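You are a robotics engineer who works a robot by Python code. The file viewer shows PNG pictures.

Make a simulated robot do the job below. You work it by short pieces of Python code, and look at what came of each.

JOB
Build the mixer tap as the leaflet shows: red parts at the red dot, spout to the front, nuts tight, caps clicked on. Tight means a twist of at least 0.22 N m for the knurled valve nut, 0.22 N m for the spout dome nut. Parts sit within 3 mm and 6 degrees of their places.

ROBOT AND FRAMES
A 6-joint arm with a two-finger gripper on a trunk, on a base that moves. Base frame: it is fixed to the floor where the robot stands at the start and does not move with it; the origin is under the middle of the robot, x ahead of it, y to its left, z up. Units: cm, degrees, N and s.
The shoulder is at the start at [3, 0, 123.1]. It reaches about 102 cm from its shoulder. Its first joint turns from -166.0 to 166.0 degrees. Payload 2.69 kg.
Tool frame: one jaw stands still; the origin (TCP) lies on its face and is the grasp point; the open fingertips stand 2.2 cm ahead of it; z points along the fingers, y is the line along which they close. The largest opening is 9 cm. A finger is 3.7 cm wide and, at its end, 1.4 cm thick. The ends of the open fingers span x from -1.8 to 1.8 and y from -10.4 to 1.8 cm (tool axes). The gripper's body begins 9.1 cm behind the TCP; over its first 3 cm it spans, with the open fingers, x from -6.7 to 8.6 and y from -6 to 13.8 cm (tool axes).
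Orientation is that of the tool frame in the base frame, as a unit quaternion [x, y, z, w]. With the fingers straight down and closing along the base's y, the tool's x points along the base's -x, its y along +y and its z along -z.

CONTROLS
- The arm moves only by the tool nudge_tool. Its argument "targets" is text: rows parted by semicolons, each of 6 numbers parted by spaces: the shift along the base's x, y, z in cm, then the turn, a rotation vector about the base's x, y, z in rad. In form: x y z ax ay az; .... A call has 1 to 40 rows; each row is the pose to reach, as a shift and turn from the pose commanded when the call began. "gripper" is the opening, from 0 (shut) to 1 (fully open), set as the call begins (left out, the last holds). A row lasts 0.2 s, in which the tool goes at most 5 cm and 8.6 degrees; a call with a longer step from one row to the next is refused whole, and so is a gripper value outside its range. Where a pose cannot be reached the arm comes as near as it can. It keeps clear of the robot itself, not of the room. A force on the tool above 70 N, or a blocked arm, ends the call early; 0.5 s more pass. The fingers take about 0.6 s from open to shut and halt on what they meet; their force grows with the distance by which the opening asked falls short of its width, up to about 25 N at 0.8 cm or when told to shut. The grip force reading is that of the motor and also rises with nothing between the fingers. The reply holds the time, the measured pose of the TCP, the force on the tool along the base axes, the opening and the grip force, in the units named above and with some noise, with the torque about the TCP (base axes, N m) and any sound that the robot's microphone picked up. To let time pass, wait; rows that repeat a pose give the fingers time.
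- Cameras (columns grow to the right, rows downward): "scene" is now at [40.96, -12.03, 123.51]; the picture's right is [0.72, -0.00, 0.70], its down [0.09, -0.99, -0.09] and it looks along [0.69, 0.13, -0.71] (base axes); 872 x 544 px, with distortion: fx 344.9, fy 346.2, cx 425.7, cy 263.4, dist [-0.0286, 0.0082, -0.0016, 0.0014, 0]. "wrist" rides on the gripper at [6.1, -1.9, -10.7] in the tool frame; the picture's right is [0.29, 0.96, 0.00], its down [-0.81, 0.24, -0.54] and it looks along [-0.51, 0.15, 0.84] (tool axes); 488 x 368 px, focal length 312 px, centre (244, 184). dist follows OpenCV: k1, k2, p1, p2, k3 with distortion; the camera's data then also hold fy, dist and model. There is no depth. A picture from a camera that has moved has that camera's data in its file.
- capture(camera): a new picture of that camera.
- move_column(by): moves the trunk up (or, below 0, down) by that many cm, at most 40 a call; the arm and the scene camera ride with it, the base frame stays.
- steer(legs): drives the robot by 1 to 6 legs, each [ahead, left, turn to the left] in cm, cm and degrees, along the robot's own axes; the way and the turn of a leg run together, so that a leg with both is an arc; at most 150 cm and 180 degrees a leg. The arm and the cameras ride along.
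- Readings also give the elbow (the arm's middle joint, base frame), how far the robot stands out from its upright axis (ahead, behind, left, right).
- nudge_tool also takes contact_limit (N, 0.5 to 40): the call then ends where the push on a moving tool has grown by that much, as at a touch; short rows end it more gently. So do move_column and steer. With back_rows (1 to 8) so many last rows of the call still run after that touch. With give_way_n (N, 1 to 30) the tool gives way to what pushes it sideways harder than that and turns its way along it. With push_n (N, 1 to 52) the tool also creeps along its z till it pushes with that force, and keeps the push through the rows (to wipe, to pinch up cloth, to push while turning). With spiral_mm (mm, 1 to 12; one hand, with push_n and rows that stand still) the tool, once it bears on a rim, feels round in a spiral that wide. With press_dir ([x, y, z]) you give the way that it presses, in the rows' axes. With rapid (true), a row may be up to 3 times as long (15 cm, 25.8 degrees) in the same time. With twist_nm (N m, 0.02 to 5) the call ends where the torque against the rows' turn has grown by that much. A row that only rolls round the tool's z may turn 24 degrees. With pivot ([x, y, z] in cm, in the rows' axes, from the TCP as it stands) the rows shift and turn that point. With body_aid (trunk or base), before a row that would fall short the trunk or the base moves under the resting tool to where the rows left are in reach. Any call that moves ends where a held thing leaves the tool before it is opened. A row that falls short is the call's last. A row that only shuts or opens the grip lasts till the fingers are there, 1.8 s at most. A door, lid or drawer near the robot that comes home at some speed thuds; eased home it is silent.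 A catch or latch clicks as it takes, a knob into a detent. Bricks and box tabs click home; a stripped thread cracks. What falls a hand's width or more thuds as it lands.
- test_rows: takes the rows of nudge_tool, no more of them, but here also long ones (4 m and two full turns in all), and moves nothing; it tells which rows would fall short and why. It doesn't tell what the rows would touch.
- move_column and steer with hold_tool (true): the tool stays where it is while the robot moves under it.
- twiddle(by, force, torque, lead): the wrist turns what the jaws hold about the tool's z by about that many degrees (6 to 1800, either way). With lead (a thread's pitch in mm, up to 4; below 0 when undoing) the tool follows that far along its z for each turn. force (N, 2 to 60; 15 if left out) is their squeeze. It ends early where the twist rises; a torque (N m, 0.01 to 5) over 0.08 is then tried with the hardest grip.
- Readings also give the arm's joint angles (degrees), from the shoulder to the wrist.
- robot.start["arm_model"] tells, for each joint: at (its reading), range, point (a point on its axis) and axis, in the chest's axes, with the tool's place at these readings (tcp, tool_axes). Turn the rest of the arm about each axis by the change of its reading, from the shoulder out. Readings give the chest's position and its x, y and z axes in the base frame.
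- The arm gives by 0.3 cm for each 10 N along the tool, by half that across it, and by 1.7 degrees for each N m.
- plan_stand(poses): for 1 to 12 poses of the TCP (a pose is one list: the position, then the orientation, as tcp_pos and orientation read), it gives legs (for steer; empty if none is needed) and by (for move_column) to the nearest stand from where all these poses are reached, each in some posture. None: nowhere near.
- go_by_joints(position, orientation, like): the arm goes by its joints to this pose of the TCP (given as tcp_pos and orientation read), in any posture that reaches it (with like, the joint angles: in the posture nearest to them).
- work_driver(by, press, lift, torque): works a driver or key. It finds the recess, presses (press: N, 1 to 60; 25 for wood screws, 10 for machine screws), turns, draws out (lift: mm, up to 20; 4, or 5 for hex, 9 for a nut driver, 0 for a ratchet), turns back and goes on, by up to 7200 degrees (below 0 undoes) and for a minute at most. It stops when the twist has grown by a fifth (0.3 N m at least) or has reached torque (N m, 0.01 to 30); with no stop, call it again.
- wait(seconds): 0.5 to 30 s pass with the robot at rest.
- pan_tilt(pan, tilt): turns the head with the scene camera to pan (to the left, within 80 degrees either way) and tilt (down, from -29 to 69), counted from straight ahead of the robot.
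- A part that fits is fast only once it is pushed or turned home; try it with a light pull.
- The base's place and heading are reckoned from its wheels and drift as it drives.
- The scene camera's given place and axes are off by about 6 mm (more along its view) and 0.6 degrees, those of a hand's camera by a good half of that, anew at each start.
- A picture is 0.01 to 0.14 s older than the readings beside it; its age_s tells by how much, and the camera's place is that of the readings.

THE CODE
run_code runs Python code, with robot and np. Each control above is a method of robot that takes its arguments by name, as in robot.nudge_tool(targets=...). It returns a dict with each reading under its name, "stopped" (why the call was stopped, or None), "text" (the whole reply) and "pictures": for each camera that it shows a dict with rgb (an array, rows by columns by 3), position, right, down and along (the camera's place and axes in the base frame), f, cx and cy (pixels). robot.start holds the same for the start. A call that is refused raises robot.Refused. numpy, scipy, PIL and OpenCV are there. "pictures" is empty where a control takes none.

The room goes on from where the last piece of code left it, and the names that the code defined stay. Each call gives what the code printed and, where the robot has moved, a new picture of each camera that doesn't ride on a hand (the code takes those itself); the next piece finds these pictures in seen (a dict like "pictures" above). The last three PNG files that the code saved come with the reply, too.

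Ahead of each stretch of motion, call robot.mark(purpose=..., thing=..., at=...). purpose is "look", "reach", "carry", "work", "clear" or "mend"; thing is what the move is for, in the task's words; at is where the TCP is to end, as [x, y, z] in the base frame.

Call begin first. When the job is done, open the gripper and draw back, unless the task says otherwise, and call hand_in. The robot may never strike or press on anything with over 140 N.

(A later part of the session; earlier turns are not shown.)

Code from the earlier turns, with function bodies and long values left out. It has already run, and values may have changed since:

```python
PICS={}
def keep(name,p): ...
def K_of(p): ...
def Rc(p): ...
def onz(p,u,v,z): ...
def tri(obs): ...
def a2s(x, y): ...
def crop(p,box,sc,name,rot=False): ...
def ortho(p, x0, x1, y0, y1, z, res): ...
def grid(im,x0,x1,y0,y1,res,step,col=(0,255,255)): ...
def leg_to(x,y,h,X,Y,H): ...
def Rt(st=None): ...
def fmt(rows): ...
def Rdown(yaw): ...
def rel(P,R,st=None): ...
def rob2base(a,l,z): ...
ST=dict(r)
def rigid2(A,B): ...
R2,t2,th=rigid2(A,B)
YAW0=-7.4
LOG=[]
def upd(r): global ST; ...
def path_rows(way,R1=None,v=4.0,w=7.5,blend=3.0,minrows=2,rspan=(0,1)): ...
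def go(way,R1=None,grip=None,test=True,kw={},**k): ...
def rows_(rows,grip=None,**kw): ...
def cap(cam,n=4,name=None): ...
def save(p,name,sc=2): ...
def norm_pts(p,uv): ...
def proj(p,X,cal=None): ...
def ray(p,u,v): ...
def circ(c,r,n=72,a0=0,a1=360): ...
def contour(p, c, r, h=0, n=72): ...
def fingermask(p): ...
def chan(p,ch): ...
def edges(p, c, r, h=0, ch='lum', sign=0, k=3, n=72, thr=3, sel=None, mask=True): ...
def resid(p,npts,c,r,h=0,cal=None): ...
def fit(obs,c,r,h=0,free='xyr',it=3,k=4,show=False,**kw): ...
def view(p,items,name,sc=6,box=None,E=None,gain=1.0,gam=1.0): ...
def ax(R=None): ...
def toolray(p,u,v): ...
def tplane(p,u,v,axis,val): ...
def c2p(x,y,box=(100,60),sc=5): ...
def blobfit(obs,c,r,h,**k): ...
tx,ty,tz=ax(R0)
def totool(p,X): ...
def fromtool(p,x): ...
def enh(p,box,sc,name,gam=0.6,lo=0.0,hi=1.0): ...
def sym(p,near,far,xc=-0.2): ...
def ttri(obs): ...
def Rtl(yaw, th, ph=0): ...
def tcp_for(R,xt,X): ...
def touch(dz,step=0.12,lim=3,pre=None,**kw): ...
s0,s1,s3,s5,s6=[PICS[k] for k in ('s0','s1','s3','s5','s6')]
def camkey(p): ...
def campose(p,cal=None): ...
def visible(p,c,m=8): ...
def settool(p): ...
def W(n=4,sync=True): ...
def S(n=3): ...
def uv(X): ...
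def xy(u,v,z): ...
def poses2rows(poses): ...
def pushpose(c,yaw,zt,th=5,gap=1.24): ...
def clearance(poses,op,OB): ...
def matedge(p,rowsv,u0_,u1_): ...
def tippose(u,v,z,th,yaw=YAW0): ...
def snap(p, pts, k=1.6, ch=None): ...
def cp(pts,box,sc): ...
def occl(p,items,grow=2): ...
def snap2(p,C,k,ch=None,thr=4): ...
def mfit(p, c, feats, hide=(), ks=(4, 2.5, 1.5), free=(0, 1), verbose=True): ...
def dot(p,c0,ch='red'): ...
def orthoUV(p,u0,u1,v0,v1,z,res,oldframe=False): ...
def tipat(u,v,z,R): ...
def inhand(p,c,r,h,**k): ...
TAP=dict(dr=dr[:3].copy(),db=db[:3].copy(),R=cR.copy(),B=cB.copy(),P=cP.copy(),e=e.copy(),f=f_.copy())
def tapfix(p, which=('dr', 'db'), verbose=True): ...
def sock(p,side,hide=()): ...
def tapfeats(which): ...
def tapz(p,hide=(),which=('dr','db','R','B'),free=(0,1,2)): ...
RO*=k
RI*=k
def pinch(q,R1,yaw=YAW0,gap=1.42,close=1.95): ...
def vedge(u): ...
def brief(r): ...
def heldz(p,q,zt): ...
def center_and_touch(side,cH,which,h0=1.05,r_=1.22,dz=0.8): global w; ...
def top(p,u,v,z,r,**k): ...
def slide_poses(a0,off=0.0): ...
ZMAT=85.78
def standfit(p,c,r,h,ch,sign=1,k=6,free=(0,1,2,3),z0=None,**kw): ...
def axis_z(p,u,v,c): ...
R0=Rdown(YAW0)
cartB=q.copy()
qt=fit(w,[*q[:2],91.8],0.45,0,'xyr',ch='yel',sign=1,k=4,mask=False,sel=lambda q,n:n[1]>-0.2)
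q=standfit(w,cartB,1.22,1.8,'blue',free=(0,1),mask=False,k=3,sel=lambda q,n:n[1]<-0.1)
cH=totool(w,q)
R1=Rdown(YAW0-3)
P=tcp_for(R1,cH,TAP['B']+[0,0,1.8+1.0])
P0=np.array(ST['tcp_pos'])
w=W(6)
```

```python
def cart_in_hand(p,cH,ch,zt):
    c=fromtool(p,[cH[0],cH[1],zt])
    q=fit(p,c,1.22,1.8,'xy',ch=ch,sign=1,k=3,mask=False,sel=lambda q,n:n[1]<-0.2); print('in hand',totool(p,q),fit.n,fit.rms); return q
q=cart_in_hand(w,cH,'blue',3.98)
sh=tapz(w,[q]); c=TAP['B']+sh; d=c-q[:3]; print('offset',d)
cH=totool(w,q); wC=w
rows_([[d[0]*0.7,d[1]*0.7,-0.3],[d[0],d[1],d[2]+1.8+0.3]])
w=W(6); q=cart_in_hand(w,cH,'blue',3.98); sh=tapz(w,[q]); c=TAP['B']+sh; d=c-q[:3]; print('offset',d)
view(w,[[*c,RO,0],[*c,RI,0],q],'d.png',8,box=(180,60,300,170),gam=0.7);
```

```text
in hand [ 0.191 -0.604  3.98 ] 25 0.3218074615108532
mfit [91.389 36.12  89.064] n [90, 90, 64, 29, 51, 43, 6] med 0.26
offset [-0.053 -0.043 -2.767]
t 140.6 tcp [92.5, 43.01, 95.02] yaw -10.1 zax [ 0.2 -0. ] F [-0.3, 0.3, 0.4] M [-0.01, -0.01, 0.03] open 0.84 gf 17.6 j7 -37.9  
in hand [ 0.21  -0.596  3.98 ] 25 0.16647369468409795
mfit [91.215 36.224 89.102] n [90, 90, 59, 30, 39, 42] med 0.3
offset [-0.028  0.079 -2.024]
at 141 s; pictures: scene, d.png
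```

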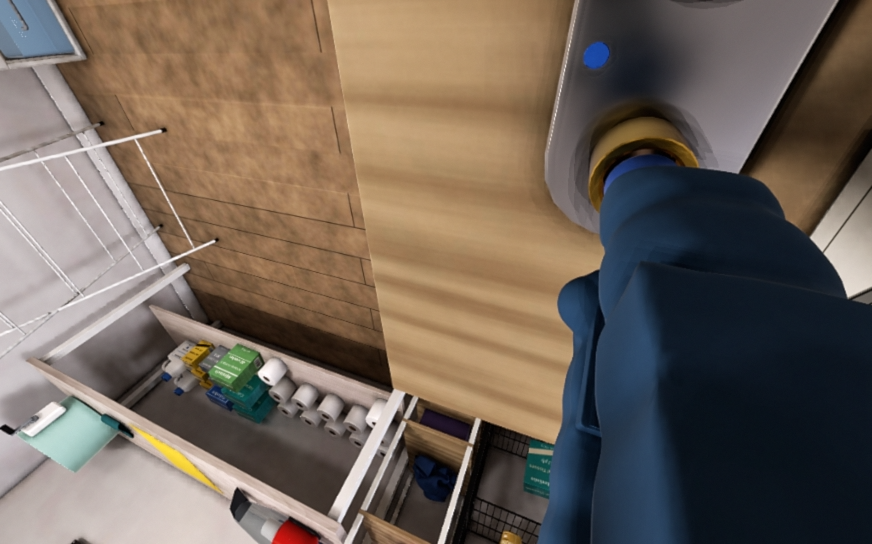

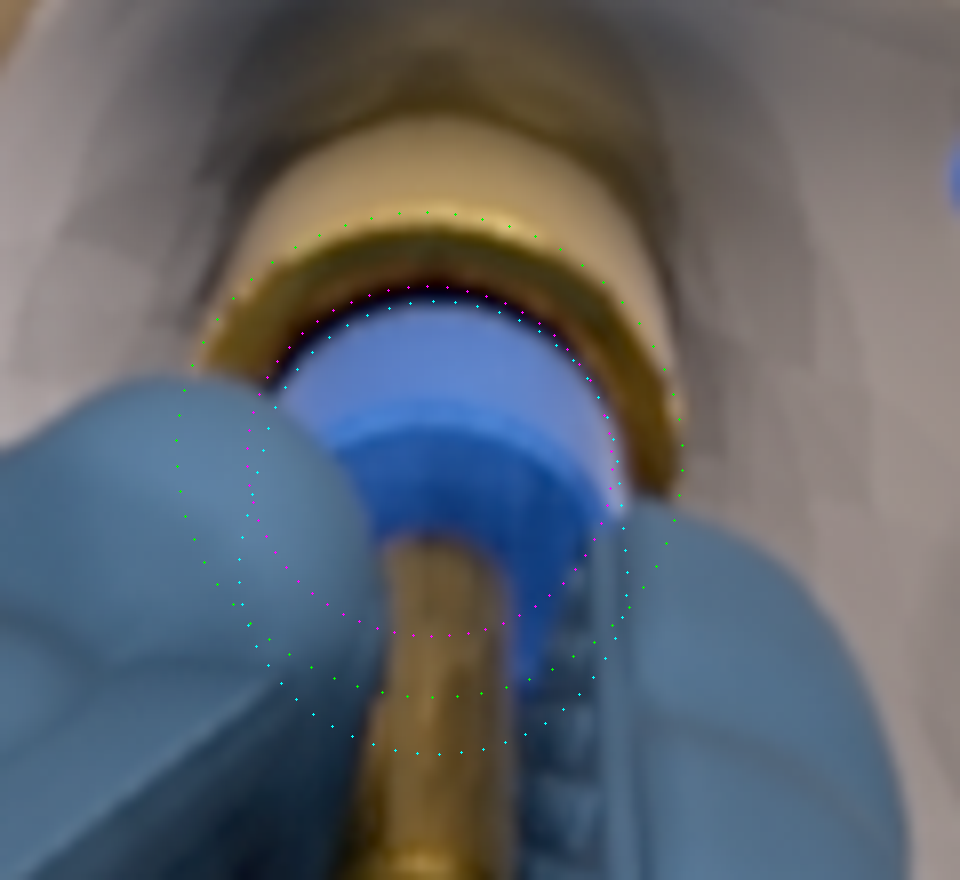

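```python
z0=ST['tcp_pos'][2]
r=touch(2.0,0.15,5,pre=[[d[0]*0.7,d[1]*0.7,-0.03]])
w=W(6); q=cart_in_hand(w,cH,'blue',3.98); sh=tapz(w,[q]); c=TAP['B']+sh; print('travel',z0-ST['tcp_pos'][2],'body top over rim',fromtool(w,cH)[2]-c[2])
view(w,[[*c,RO,0],[*c,RI,0],np.r_[fromtool(w,cH),1.22,0]],'d.png',8,box=(180,60,300,170),gam=0.7);
```

```text
t 144.0 tcp [92.42, 43.01, 93.71] yaw -10.1 zax [ 0.2 -0. ] F [0.9, 0.1, 1.6] M [-0.01, 0.0, 0.0] open 0.84 gf 17.5 j7 -37.9 STOP stopped in row 14: the force on the tool changed by as much as was ask 
in hand [ 0.263 -0.743  3.98 ] 19 0.3289303686764915
mfit [91.161 36.09  89.02 ] n [90, 90, 43, 23, 16, 34] med 0.32
travel 1.4839999999999947 body top over rim 0.6228153716611757
at 144 s; pictures: scene, d.png
```

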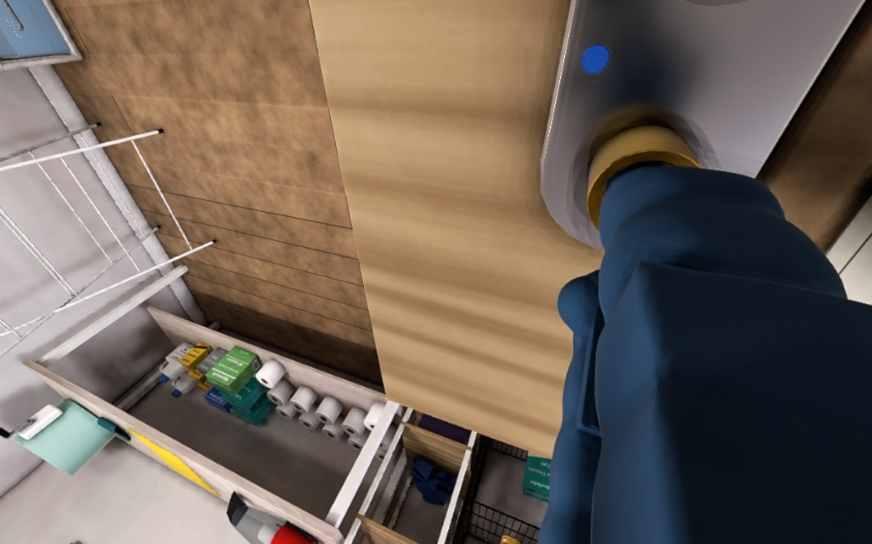

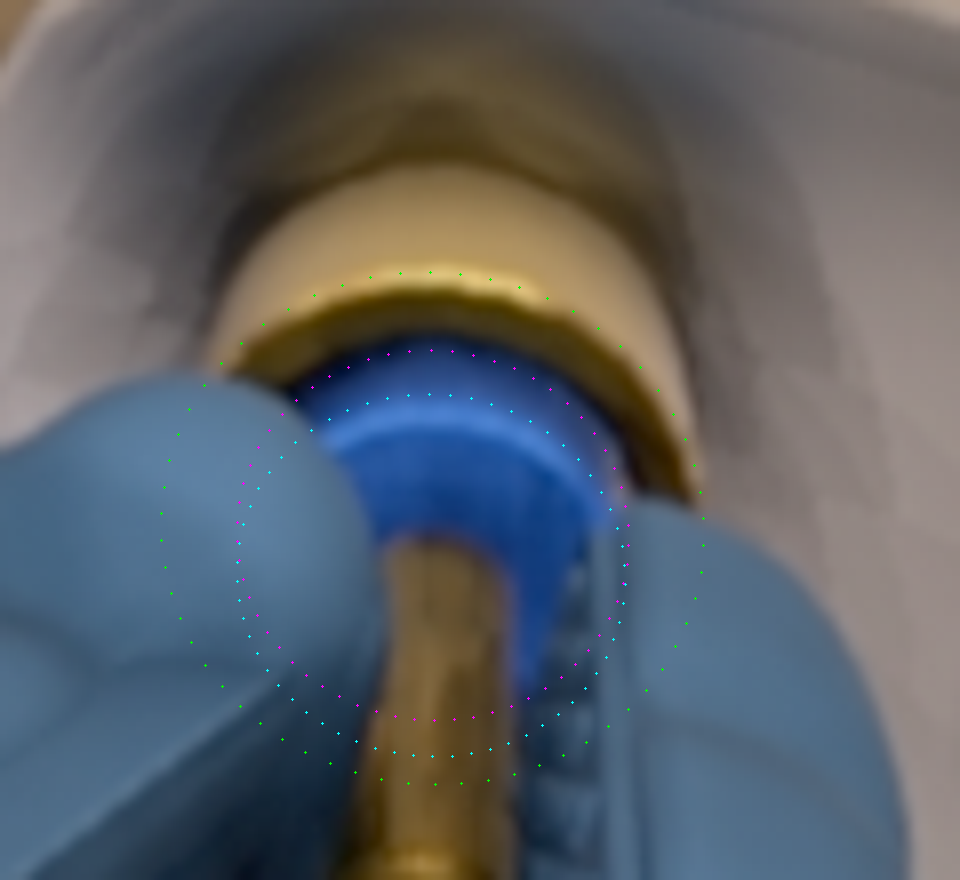

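```python
robot.mark(purpose='clear',thing='blue cartridge',at=list(np.array(ST['tcp_pos'])+[0,0,5]))
tyc=ax()[1]
rows_([tyc*0.05,tyc*0.25,tyc*0.35+[0,0,1.2]],grip=2.3)
w=W(); wBseat=w; save(w,'c.png')
P0=np.array(ST['tcp_pos'])
cartR=xy(55.1,-0.25,87.58)
robot.mark(purpose='reach',thing='red cartridge',at=list(tipat(55.1,-0.9,89.3,R0)))
go([P0+[0,0,4.5],tipat(84,36,97.5,R0),tipat(68,14,97,R0),tipat(55.3,4,96,R0),tipat(55.0,-1.1,95,R0),tipat(55.0,-1.1,93.0,R0)],R0,v=4,blend=3.5)
w=W(); s=S()
q=standfit(w,cartR,1.22,1.8,'red',free=(0,1),mask=False); print(uv(q),q[3:],standfit.rms,totool(w,q))
view(w,[q,[*q[:2],91.8,0.46,0]],'d.png',2,box=(0,0,488,368),gam=0.8);
```

```text
t 145.5 tcp [92.39, 42.77, 94.7] yaw -10.1 zax [ 0.2 -0. ] F [-0.3, 0.0, -0.9] M [-0.03, 0.02, 0.0] open 2.25 gf 0.1 j7 -37.6  
t 150.9 tcp [54.39, -8.28, 95.1] yaw -7.5 zax [-0.2  0.5] F [0.2, 0.5, 0.5] M [0.0, 0.0, -0.03] open 2.25 gf 0.1 j7 15.2  
[55.074 -0.223 87.58 ] [1.22 1.8 ] 0.15 [ 0.111 -0.958  7.485]
at 151 s; pictures: scene, c.png, d.png
```

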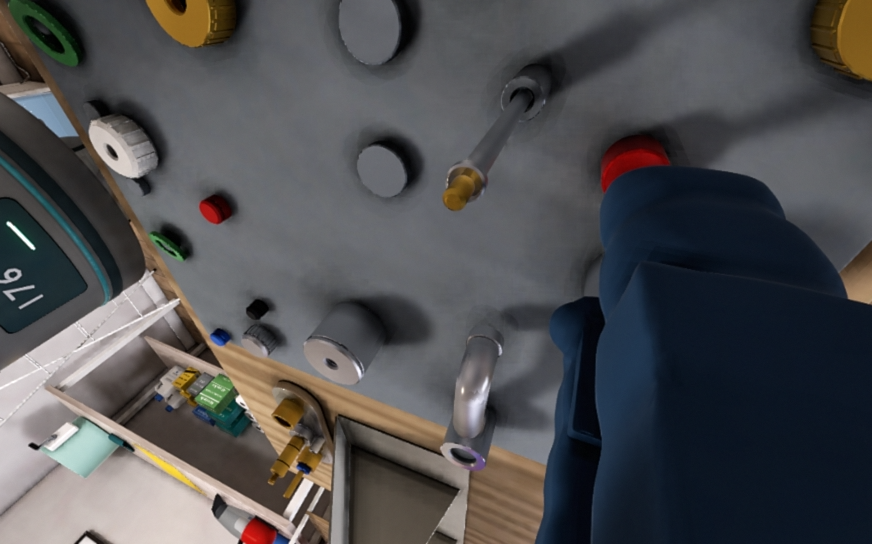

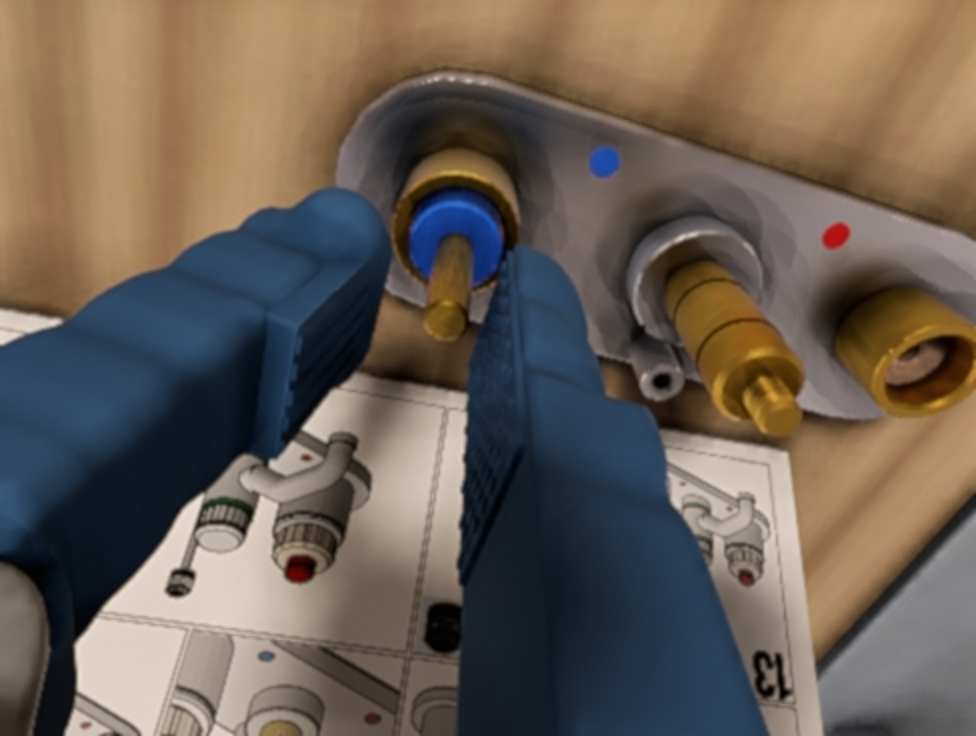

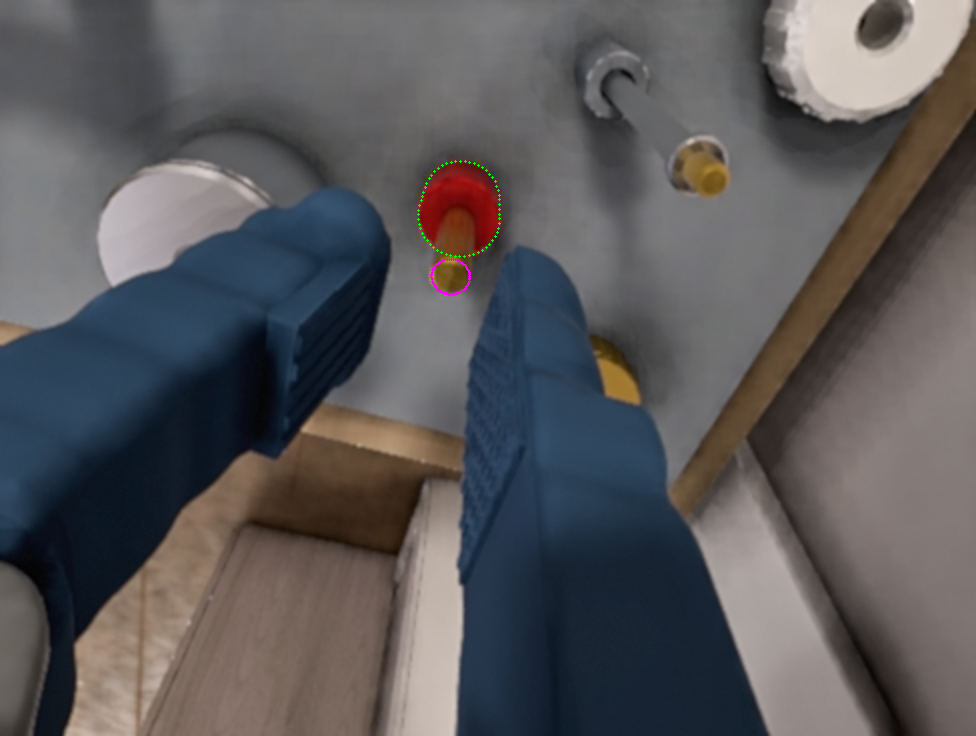

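```python
print('rod top',uv(tri([(w,355,89.5),(s,455,200)])[0]),tri([(w,355,89.5),(s,455,200)])[1])
hold=onz(w,307.5,41,ZMAT+2.5); print('holder top',uv(hold),'rod top on axis',uv(axis_z(w,355,89.5,hold)))
for a in [(487,52),(420,155),(352,262),(440,77)]: print('table edge',uv(onz(w,*a,85.18)))
print('wall corner line',[uv(onz(w,*a,z)) for a,z in (((372,218),85.2),)])
# wall from start pictures (old frame -> present)
def o2n(X): return np.r_[R2@X[:2]+t2,X[2]]
def wallhit(p,u,v,yw):
    o,wv=ray(p,u,v); return o+wv*(yw-o[1])/wv[1]
for nm,a in (('switch plate',(630,502)),('switch plate',(645,479)),('switch plate',(778,517)),('rocker',(662,487)),('rocker',(742,509))):
    print(nm,uv(o2n(wallhit(s0,*a,-32.5))))
print('floor-wall (old)',uv(o2n(onz(s0,*a2s(768,1500),0))),'table corner',uv(o2n(onz(s0,*a2s(1045,1352),85.2))),uv(o2n(onz(s0,*a2s(815,694),85.2))))
print(ST['stands out'],ST['robot x, y, heading'],uv(np.array(ST['tcp_pos'])),uv(np.array(ST['chest position'])))
```

```text
rod top [60.016 -3.07  96.984] [0.1509539167942452, 0.1509539167942502]
holder top [59.923 -3.104 88.28 ] rod top on axis [59.851 -3.075 96.811]
table edge [ 62.249 -14.499  85.18 ]
table edge [ 54.925 -14.664  85.18 ]
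table edge [ 43.442 -15.065  85.18 ]
table edge [ 60.142 -12.667  85.18 ]
wall corner line [array([ 48.64 , -14.229,  85.2  ])]
switch plate [ 77.005 -14.879 110.84 ]
switch plate [ 83.771 -14.814 110.634]
switch plate [ 84.204 -14.81  121.892]
rocker [ 82.986 -14.822 112.527]
rocker [ 83.532 -14.817 119.328]
floor-wall (old) [ 41.405 -15.095   0.   ] table corner [ 42.642 -14.038  85.2  ] [100.051 -14.361  85.2  ]
[81.3, 27.0, 30.9, 27.0] [132.71, 1.04, 172.6] [54.998 -1.225 95.059] [130.766  17.881 123.21 ]
at 151 s; pictures: none, as the robot has not moved
```

```python
cartR=q.copy()
P=tcp_for(R0,[0.1,-0.66,2.2],[*q[:2],89.45])
go([np.r_[P[:2],ST['tcp_pos'][2]-1.0],P],R0,v=1.5,blend=1,test=False)
w=W(5)
q=standfit(w,cartR,1.22,1.8,'red',free=(0,1),mask=False,k=3); t_=totool(w,q); print(uv(q),standfit.rms,t_)
assert -0.95<t_[1]<-0.5
zt=t_[2]
rows_([-ty*(-t_[1]-0.55)]*3,grip=0.3)
assert ST['grasp_force']>10
w=W(5); q=cart_in_hand(w,[t_[0],-0.58],'red',zt); cH=totool(w,q)
R1=Rdown(YAW0-3)
P=tcp_for(R1,cH,TAP['R']+[0,0,1.8+1.0]); P0=np.array(ST['tcp_pos'])
robot.mark(purpose='carry',thing='red cartridge',at=list(P-[0,0,2.3]))
go([P0+[0,0,7.8],tipat(57,8,97.6,R1),tipat(80,30,97,R1),P+[0,0,3],P],R1,v=3.8,blend=3)
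w=W(6); q=cart_in_hand(w,cH,'red',zt); cH=totool(w,q)
sh=tapz(w,[q],('dr','db','R')); c=TAP['R']+sh; d=c-q[:3]; print('offset',d)
view(w,[[*c,RO,0],[*c,RI,0],q],'d.png',3,box=(0,0,400,260),gam=0.8);
```

```text
t 152.0 tcp [54.45, -8.07, 91.72] yaw -7.5 zax [-0.1  0.1] F [0.2, 0.9, -0.2] M [0.02, -0.03, 0.03] open 2.25 gf 0.1 j7 14.7  
[55.003 -0.316 87.58 ] 0.13 [ 0.029 -0.703  4.267]
t 153.1 tcp [54.36, -7.88, 91.72] yaw -7.5 zax [-0.1  0.2] F [-0.4, 0.2, -0.1] M [0.04, -0.01, -0.03] open 0.83 gf 18.2 j7 14.7  {'mean force': [0.05, 0.01, -0.05]}
in hand [ 0.045 -0.581  4.267] 24 0.08820284765563768
t 156.1 tcp [70.0, 9.83, 99.2] yaw -9.2 zax [-0.  -0.3] F [-0.8, -0.3, -0.1] M [0.04, 0.0, 0.01] open 0.31 gf 0.0 j7 0.3 STOP stopped in row 13: the held thing left the tool; the commanded pose is 
in hand [-0.074 -0.629  4.267] 8 0.2719962808966893
Traceback (most recent call last):
  File "code80", line 17, in <module>
    sh=tapz(w,[q],('dr','db','R')); c=TAP['R']+sh; d=c-q[:3]; print('offset',d)
  File "code56", line 11, in tapz
    return mfit(p,TAP['P']+s_,tapfeats(which),hide=hide,ks=(2.5,1.5,1.5),free=free)-TAP['P']
           ~~~~^^^^^^^^^^^^^^^^^^^^^^^^^^^^^^^^^^^^^^^^^^^^^^^^^^^^^^^^^^^^^^^^^^^^
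  File "code43", line 33, in mfit
    s=least_squares(f,c[free],loss='cauchy',f_scale=0.5); c[free]=s.x
  File "code43", line 32, in f
    cc=c.copy(); cc[free]=x; return np.concatenate([resid(p,N,cc+off,r_,h) for off,r_,h,N,_ in data])
                                    ~~~~~~~~~~~~~~^^^^^^^^^^^^^^^^^^^^^^^^^^^^^^^^^^^^^^^^^^^^^^^^^^^
ValueError: need at least one array to concatenate
at 156 s; pictures: scene
```

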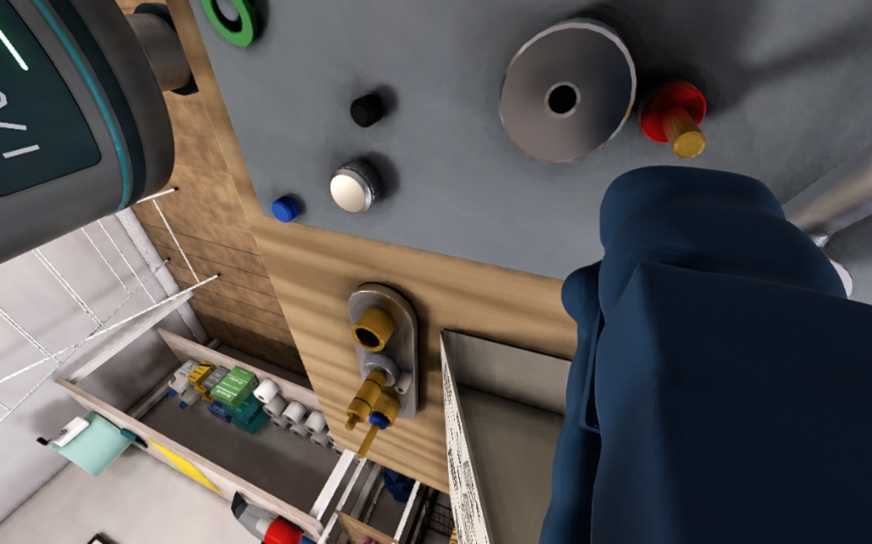

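```python
print(LOG[-1]['text'])
w=W(6); s=S(); save(w,'d.png'); save(s,'c.png',1.6)
```

```text
clock: 156.1
tcp_pos: [70.0, 9.83, 99.2]
orientation: [0.997, -0.08, 0.0, 0.003]
ft_force: [-0.8, -0.3, -0.1]
moment: [0.04, 0.0, 0.01]
opening: 0.31
grasp_force: 0.0
joint angles: [0.6, 45.4, 0.0, 93.0, 0.6, 41.3, 0.3]
elbow: [98.14, 5.94, 148.78]
joints allow a turn about the tool's z of: [170.0, -170.0]
trunk travel left (down, up): [-30.0, 24.0]
robot x, y, heading: [132.71, 1.03, 172.6]
stands out: [68.1, 27.0, 27.0, 27.0]
chest position: [131.78, 0.86, 123.05]
chest axes: [[-0.9909, 0.1344, -0.0051], [-0.1344, -0.9909, -0.0011], [-0.0052, -0.0004, 1.0]]
head pan, tilt: [21.9, 38.1]
stopped in row 13: the held thing left the tool; the commanded pose is now the measured one
at 156 s; pictures: d.png, c.png
```

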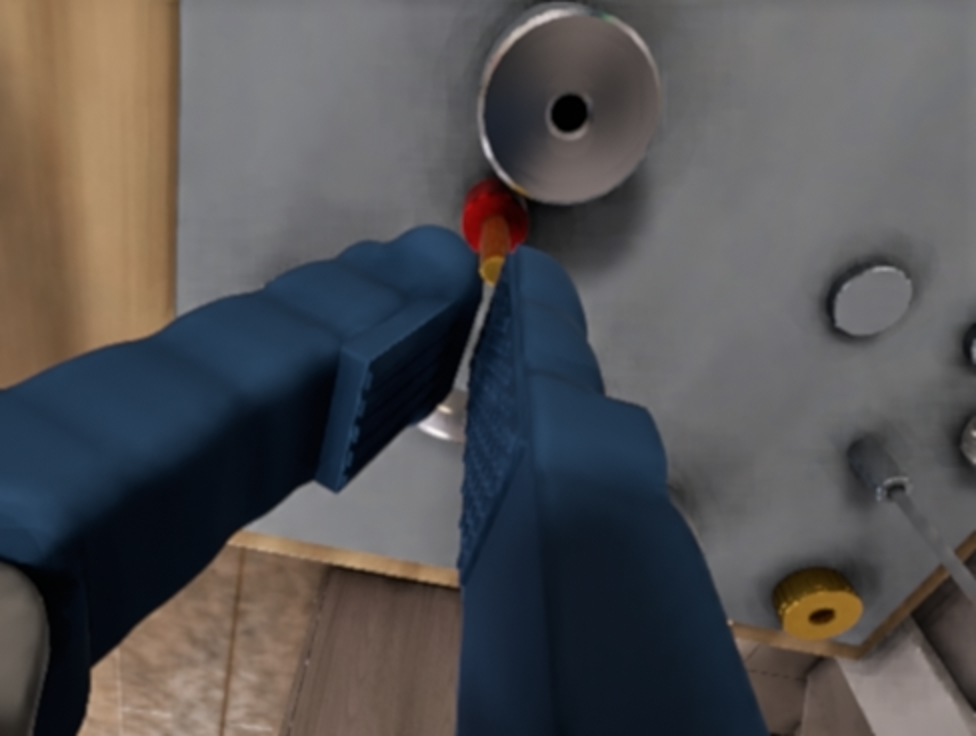

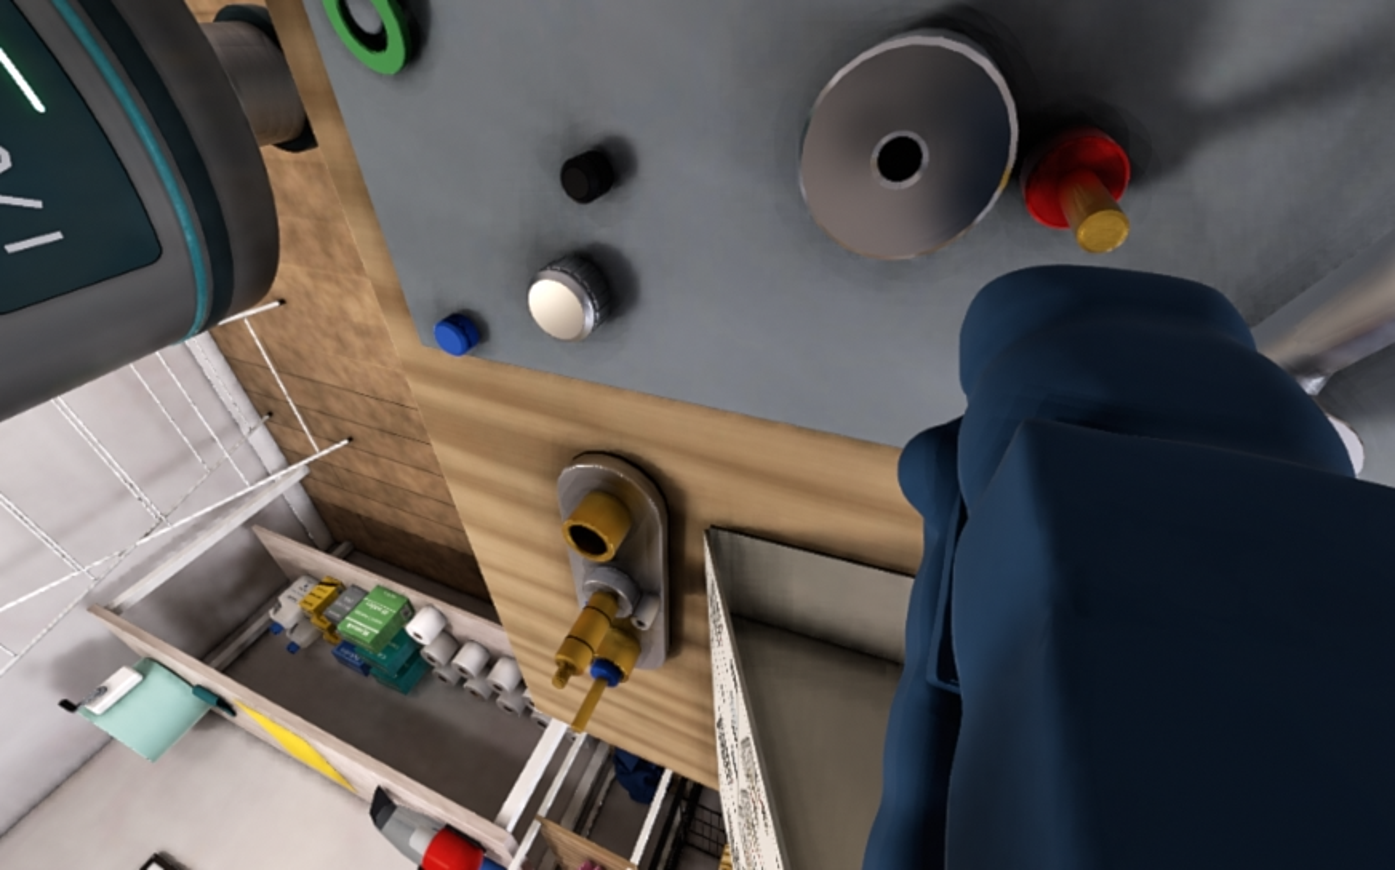

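```python
sb=fit(w,onz(w,284.5,57,90.4),0.55,0,'xyr',ch='lum',sign=-1,k=4); print('hole w',uv(sb),sb[3])
X,e_=tri([(w,284.5,57),(s,562,99)]); print('stereo hole',uv(X),e_)
so=fit(w,sb[:3],2.7,0,'xyr',ch='lum',sign=0,k=5); print('shroud top',uv(so),so[3],fit.rms)
q=standfit(w,onz(w,247,108,87.2),1.22,1.8,'red',free=(0,1),mask=False,k=5); print('cart',uv(q),standfit.rms,'stem top',uv(axis_z(w,245.5,135,q)))
print(uv(tri([(w,245.5,135),(s,689,144)])[0]))
for nm,p,a in (('w8',PICS['w8'],(37.5,122.5)),('w26',PICS['w26'],(455,269)),('w6',PICS['w6'],(354.5,271.5))):
    print(nm,uv(tri([(w,284.5,57),(p,*a)])[0]))
view(w,[so,q,[*q[:2],91.8,0.46,0]],'d.png',6,box=(200,0,350,170),gam=0.8);
```

```text
hole w [71.734 17.352 90.4  ] 0.5300833117455872
stereo hole [71.844 17.182 90.094] [0.20299863885085506, 0.2029986388508592]
shroud top [71.653 17.301 90.4  ] 2.5851685597548903 0.2797637403140898
cart [66.936 18.268 87.58 ] 0.19 stem top [66.894 18.412 91.718]
[66.839 18.28  91.098]
w8 [71.712 17.292 90.002]
w26 [71.633 17.304 90.139]
w6 [71.666 17.385 90.45 ]
at 156 s; pictures: d.png
```

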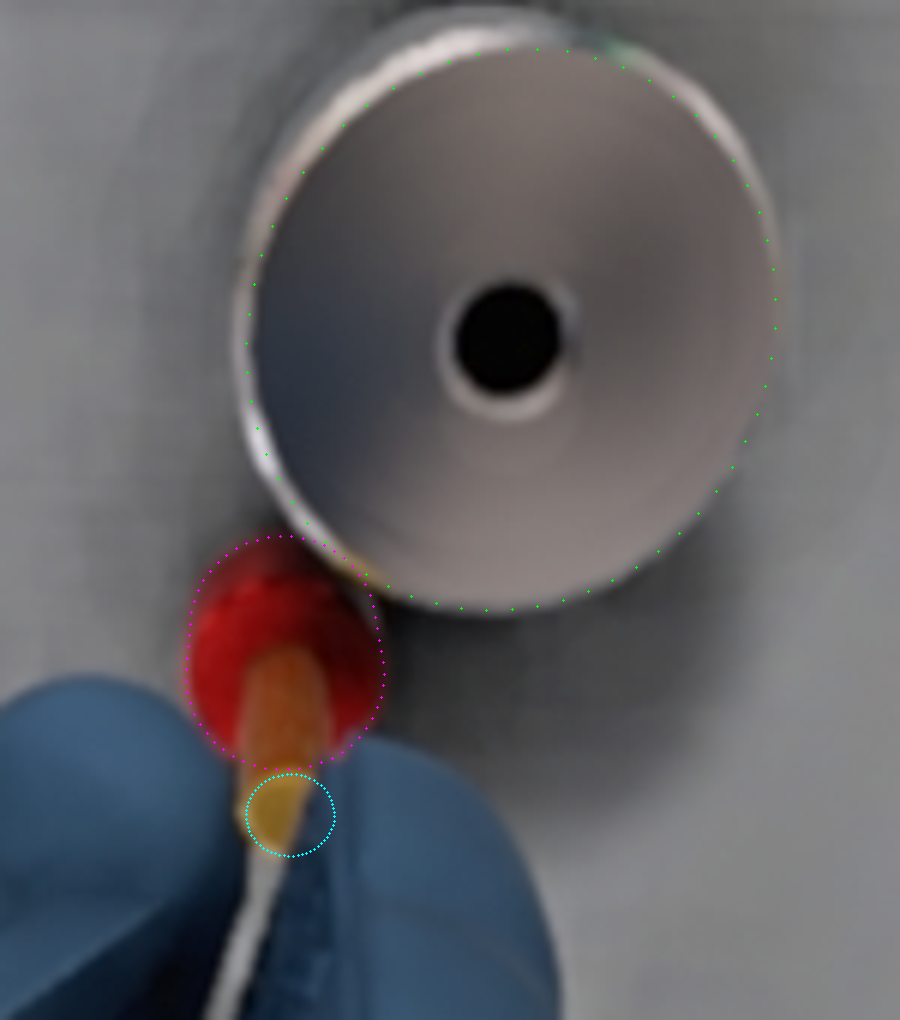

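```python
cartR=q.copy()
P=tcp_for(R0,[0.5,-0.75,2.2],[*q[:2],92.8])
robot.mark(purpose='mend',thing='red cartridge',at=list(P-[0,0,4.6]))
go([P+[0,0,1.5],P],R0,grip=2.3,v=1.5,blend=1,minrows=4,test=False)
w=W(5); s=S()
qt=fit(w,[*q[:2],91.8],0.46,0,'xy',ch='yel',sign=1,k=6,mask=False,sel=lambda q,n:n[1]>-0.2); print('stem top',totool(w,qt),fit.rms,fit.n)
q=standfit(w,cartR,1.22,1.8,'red',free=(0,1),mask=False,k=4); print(uv(q),standfit.rms,totool(w,q))
view(w,[q,qt],'d.png',2,box=(0,0,488,368),gam=0.8);
```

```text
t 158.1 tcp [68.26, 8.8, 95.1] yaw -7.5 zax [-0.1 -0.3] F [0.1, 1.0, -0.7] M [0.0, 0.01, 0.03] open 2.31 gf 0.1 j7 -0.1  
stem top [ 0.297 -0.602  3.287] 0.2661307504732795 40
[66.811 18.241 87.58 ] 0.25 [ 0.315 -0.598  7.507]
at 158 s; pictures: scene, d.png
```

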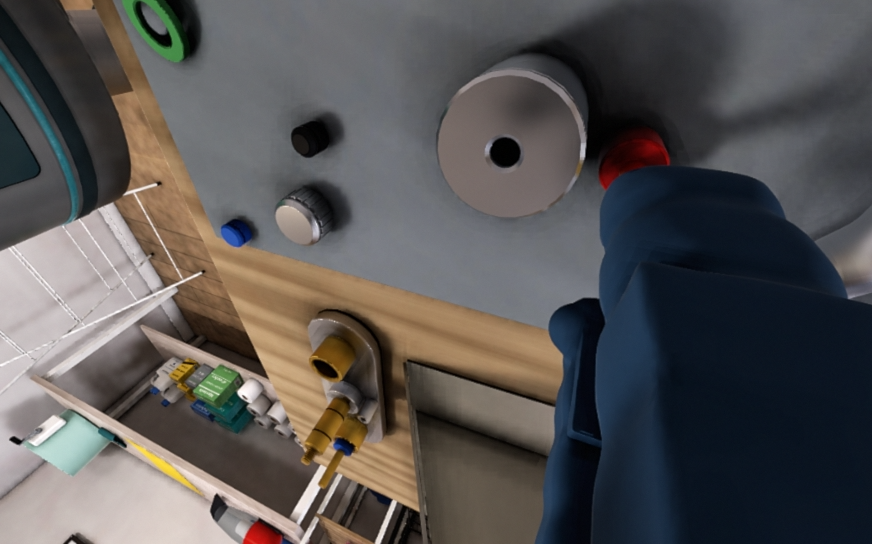

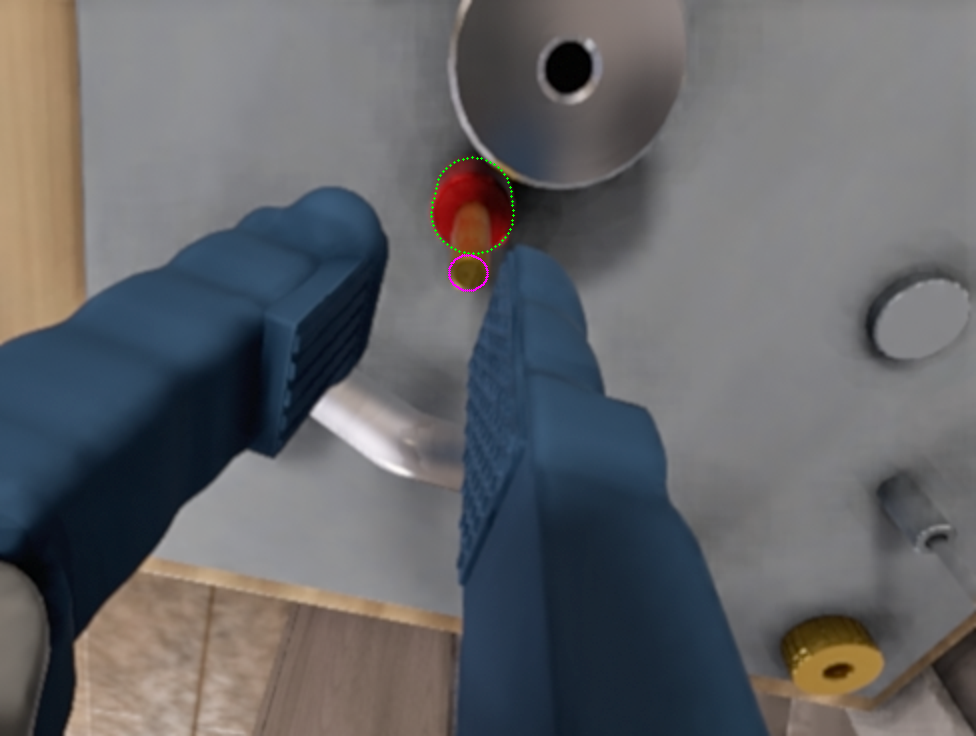

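```python
cartR=q.copy()
P=tcp_for(R0,[0.5,-0.74,2.2],[*q[:2],88.3])
r=go([np.r_[P[:2],ST['tcp_pos'][2]-0.8],P],R0,v=1.2,blend=0.8,test=False,kw=dict(contact_limit=5))
assert not r['stopped']
w=W(5)
qt=fit(w,[*q[:2],91.8],0.46,0,'xy',ch='yel',sign=1,k=8,mask=False,sel=lambda q,n:n[1]>-0.2); t_=totool(w,qt); print('stem top',t_,fit.rms,fit.n)
zt=totool(w,cartR)[2]
assert -0.95<t_[1]<-0.5
rows_([-ty*(-t_[1]-0.58)]*3,grip=0.15)
assert ST['grasp_force']>10
cH=np.array([t_[0],-0.57,zt])
R1=Rdown(YAW0-3)
P=tcp_for(R1,cH,TAP['R']+[0,0,1.8+1.0]); P0=np.array(ST['tcp_pos'])
robot.mark(purpose='carry',thing='red cartridge',at=list(P-[0,0,2.3]))
r=go([P0+[0,0,6.5],tipat(80,30,95,R1),P+[0,0,2],P],R1,v=2.8,blend=2.5)
w=W(6); save(w,'d.png')
```

```text
t 160.4 tcp [68.09, 8.75, 90.52] yaw -7.1 zax [-0.  -0.1] F [0.4, 0.4, 0.8] M [-0.02, -0.01, -0.01] open 2.31 gf 0.1 j7 0.2  
stem top [ 0.594 -0.676 -1.265] 0.18734146522767883 40
t 161.0 tcp [68.07, 8.74, 90.48] yaw -7.1 zax [ 0.1 -0. ] F [0.3, -0.2, -0.1] M [-0.02, 0.0, 0.01] open 0.87 gf 25.6 j7 0.2  {'mean force': [0.27, -0.31, 0.19]}
t 165.5 tcp [89.36, 28.19, 95.0] yaw -10.4 zax [-0.1  0.2] F [-1.0, -0.5, -0.9] M [-0.03, 0.01, -0.01] open 0.87 gf 24.8 j7 -23.3
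at 166 s; pictures: scene, d.png
```

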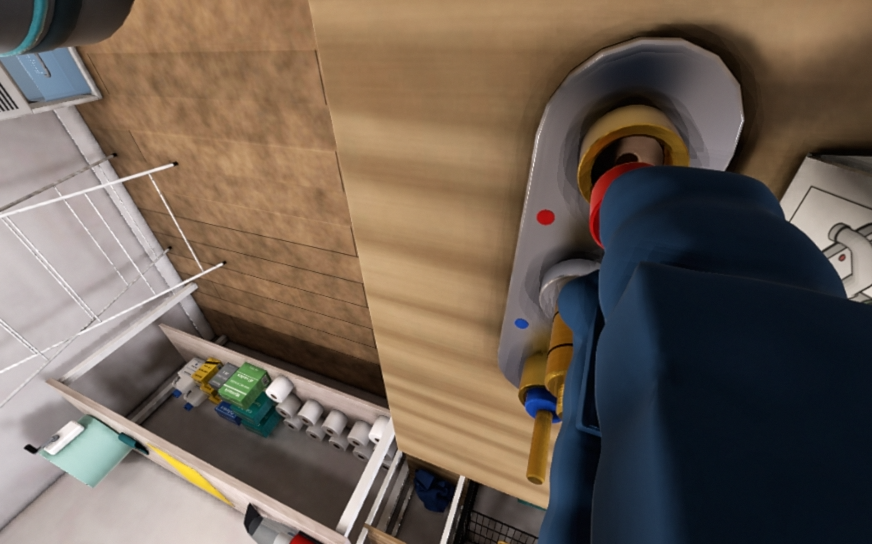

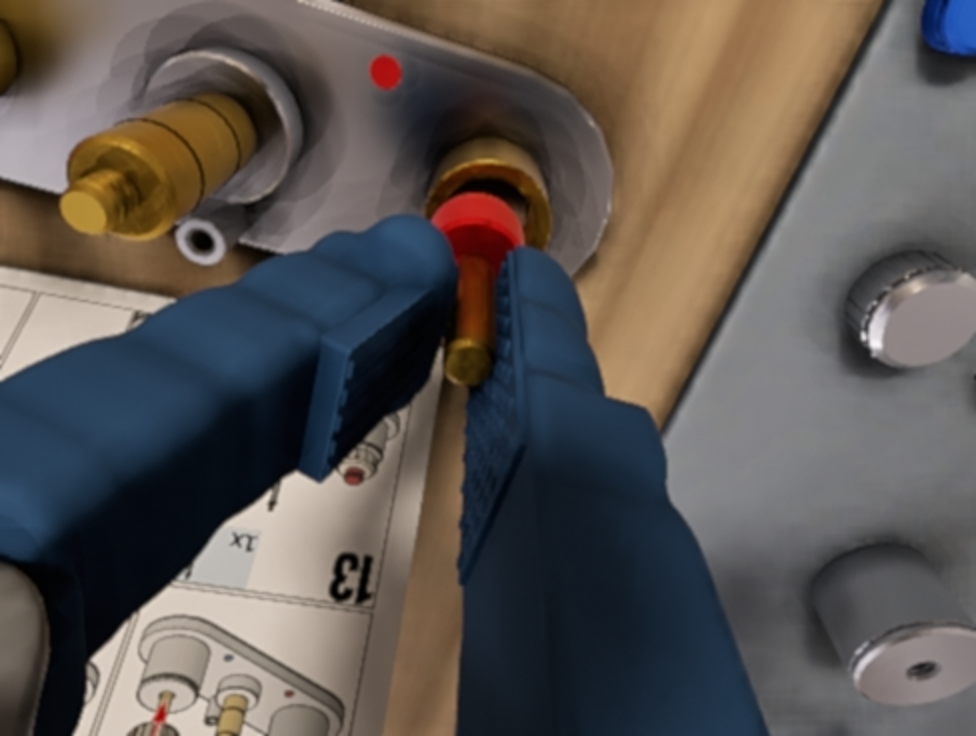

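```python
q=cart_in_hand(w,cH,'red',zt); cH=totool(w,q)
qt=fit(w,fromtool(w,cH-[0,0,4.22]),0.46,0,'xy',ch='yel',sign=1,k=5,mask=False,sel=lambda q,n:n[1]>-0.2); print('stem top',totool(w,qt))
sh=tapz(w,[q],('dr','R')); c=TAP['R']+sh; d=c-q[:3]; print('offset',d); wR2=w
rows_([[d[0]*0.7,d[1]*0.7,-0.3],[d[0],d[1],d[2]+1.8+0.35]])
w=W(6); q=cart_in_hand(w,cH,'red',zt); sh=tapz(w,[q],('dr','R')); c=TAP['R']+sh; d=c-q[:3]; print('offset',d)
view(w,[[*c,RO,0],[*c,RI,0],q],'d.png',8,box=(180,60,300,170),gam=0.7);
```

```text
in hand [ 0.623 -0.539  2.954] 25 0.10050644756348413
stem top [ 0.58  -0.568 -1.265]
mfit [91.316 35.8   88.848] n [90, 49, 26, 4] med 0.13
offset [-0.045 -0.305 -3.109]
t 166.3 tcp [89.2, 27.81, 93.84] yaw -10.4 zax [0.  0.2] F [-0.5, -0.5, -1.6] M [-0.03, -0.01, -0.05] open 0.87 gf 24.6 j7 -23.0  
in hand [ 0.626 -0.542  2.954] 24 0.05096478572338288
mfit [91.307 35.767 88.8  ] n [90, 45, 30] med 0.23
offset [ 0.075 -0.018 -2.271]
at 166 s; pictures: scene, d.png
```

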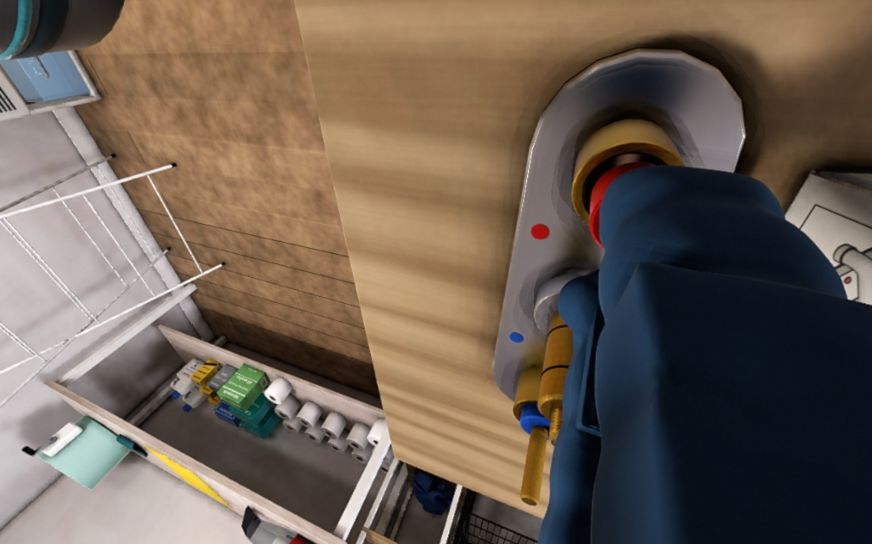

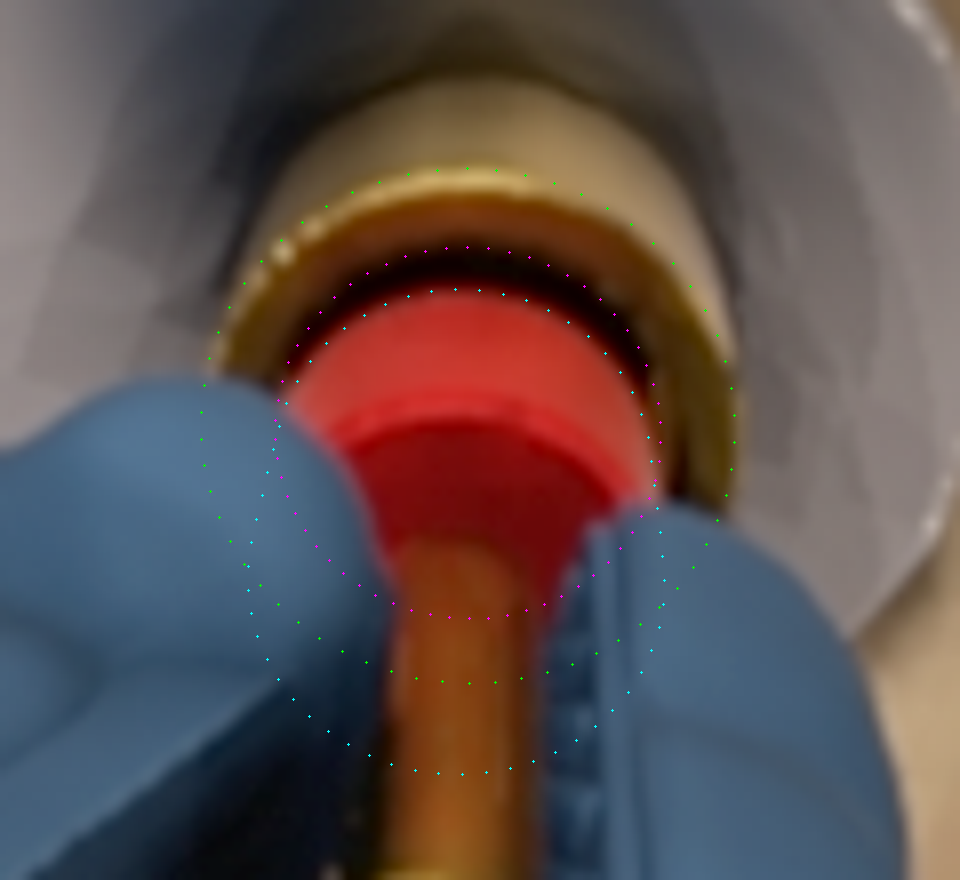

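```python
z0=ST['tcp_pos'][2]
r=touch(2.2,0.15,5,pre=[[d[0]*0.8,d[1]*0.8,-0.05]])
w=W(6); q=np.r_[fromtool(w,cH),1.22,1.2]; sh=tapz(w,[q],('dr','R')); c=TAP['R']+sh; print('travel',z0-ST['tcp_pos'][2],'body top over rim',fromtool(w,cH)[2]-c[2])
view(w,[[*c,RO,0],[*c,RI,0],np.r_[fromtool(w,cH),1.22,0]],'d.png',8,box=(180,60,300,170),gam=0.7);
```

```text
t 169.1 tcp [89.3, 27.8, 92.63] yaw -10.4 zax [-0.1  0.2] F [0.1, -0.7, 0.8] M [0.01, 0.01, -0.02] open 0.87 gf 25.1 j7 -22.9 STOP stopped in row 12: the force on the tool changed by as much as was ask 
mfit [91.364 35.845 88.94 ] n [90, 38] med 0.12
travel 1.433000000000007 body top over rim 0.6986151271734542
at 169 s; pictures: scene, d.png
```

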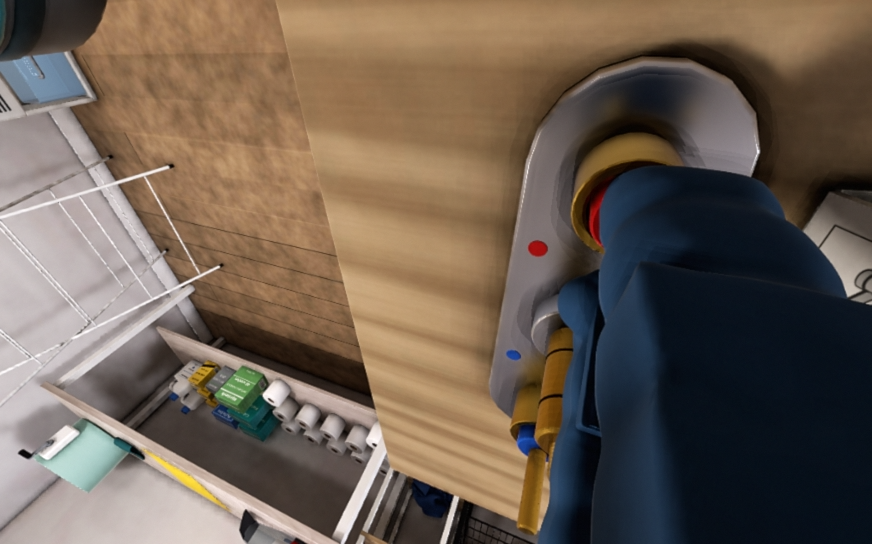

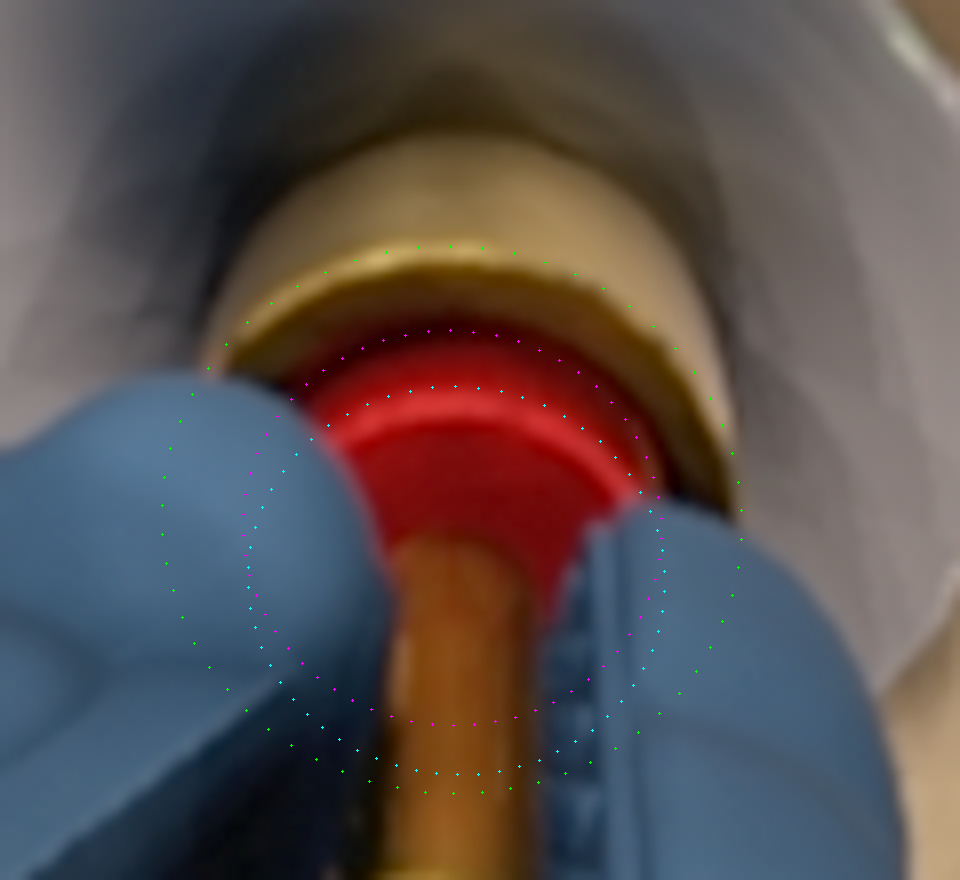

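```python
robot.mark(purpose='clear',thing='red cartridge',at=list(np.array(ST['tcp_pos'])+[0,0,5]))
tyc=ax()[1]
rows_([tyc*0.05,tyc*0.3,tyc*0.45+[0,0,1.5]],grip=2.3)
w=W(); wRseat=w
P0=np.array(ST['tcp_pos'])
YN=YAW0+100; R1=Rdown(YN); nutB=xy(77.8,-6.1,87.6)
P=tcp_for(R1,[0,-2.55,2.2],[*nutB[:2],89.2])
robot.mark(purpose='reach',thing='knurled valve nut',at=list(P-[0,0,3.3]))
go([P0+[0,0,3.5],tipat(83,22,96,R1),P+[0,0,4],P],R1,grip=5.3,v=4,blend=3.5,rspan=(0.08,0.7))
w=W(); s=S(); print(ST['stands out'])
q=standfit(w,nutB,2.12,1.8,'yel',k=8); print(uv(q),q[3:],standfit.rms,totool(w,q))
view(w,[q],'d.png',4,box=(100,40,340,280),gam=0.8,E=standfit.E); save(wRseat,'c.png')
```

```text
t 170.6 tcp [89.31, 27.35, 94.11] yaw -10.3 zax [-0.1  0.2] F [-0.1, 0.1, 0.0] M [-0.01, 0.0, -0.02] open 2.35 gf 0.1 j7 -22.5  
t 177.6 tcp [79.01, -15.85, 91.54] yaw 92.5 zax [0.2 0.1] F [-0.3, -0.7, 1.1] M [-0.02, -0.04, 0.0] open 5.38 gf 0.0 j7 -73.6  
[58.2, 27.0, 29.6, 27.0]
[77.712 -6.572 87.222] [2.24  1.442] 0.14 [-0.604 -2.715  4.228]
at 178 s; pictures: scene, d.png, c.png
```

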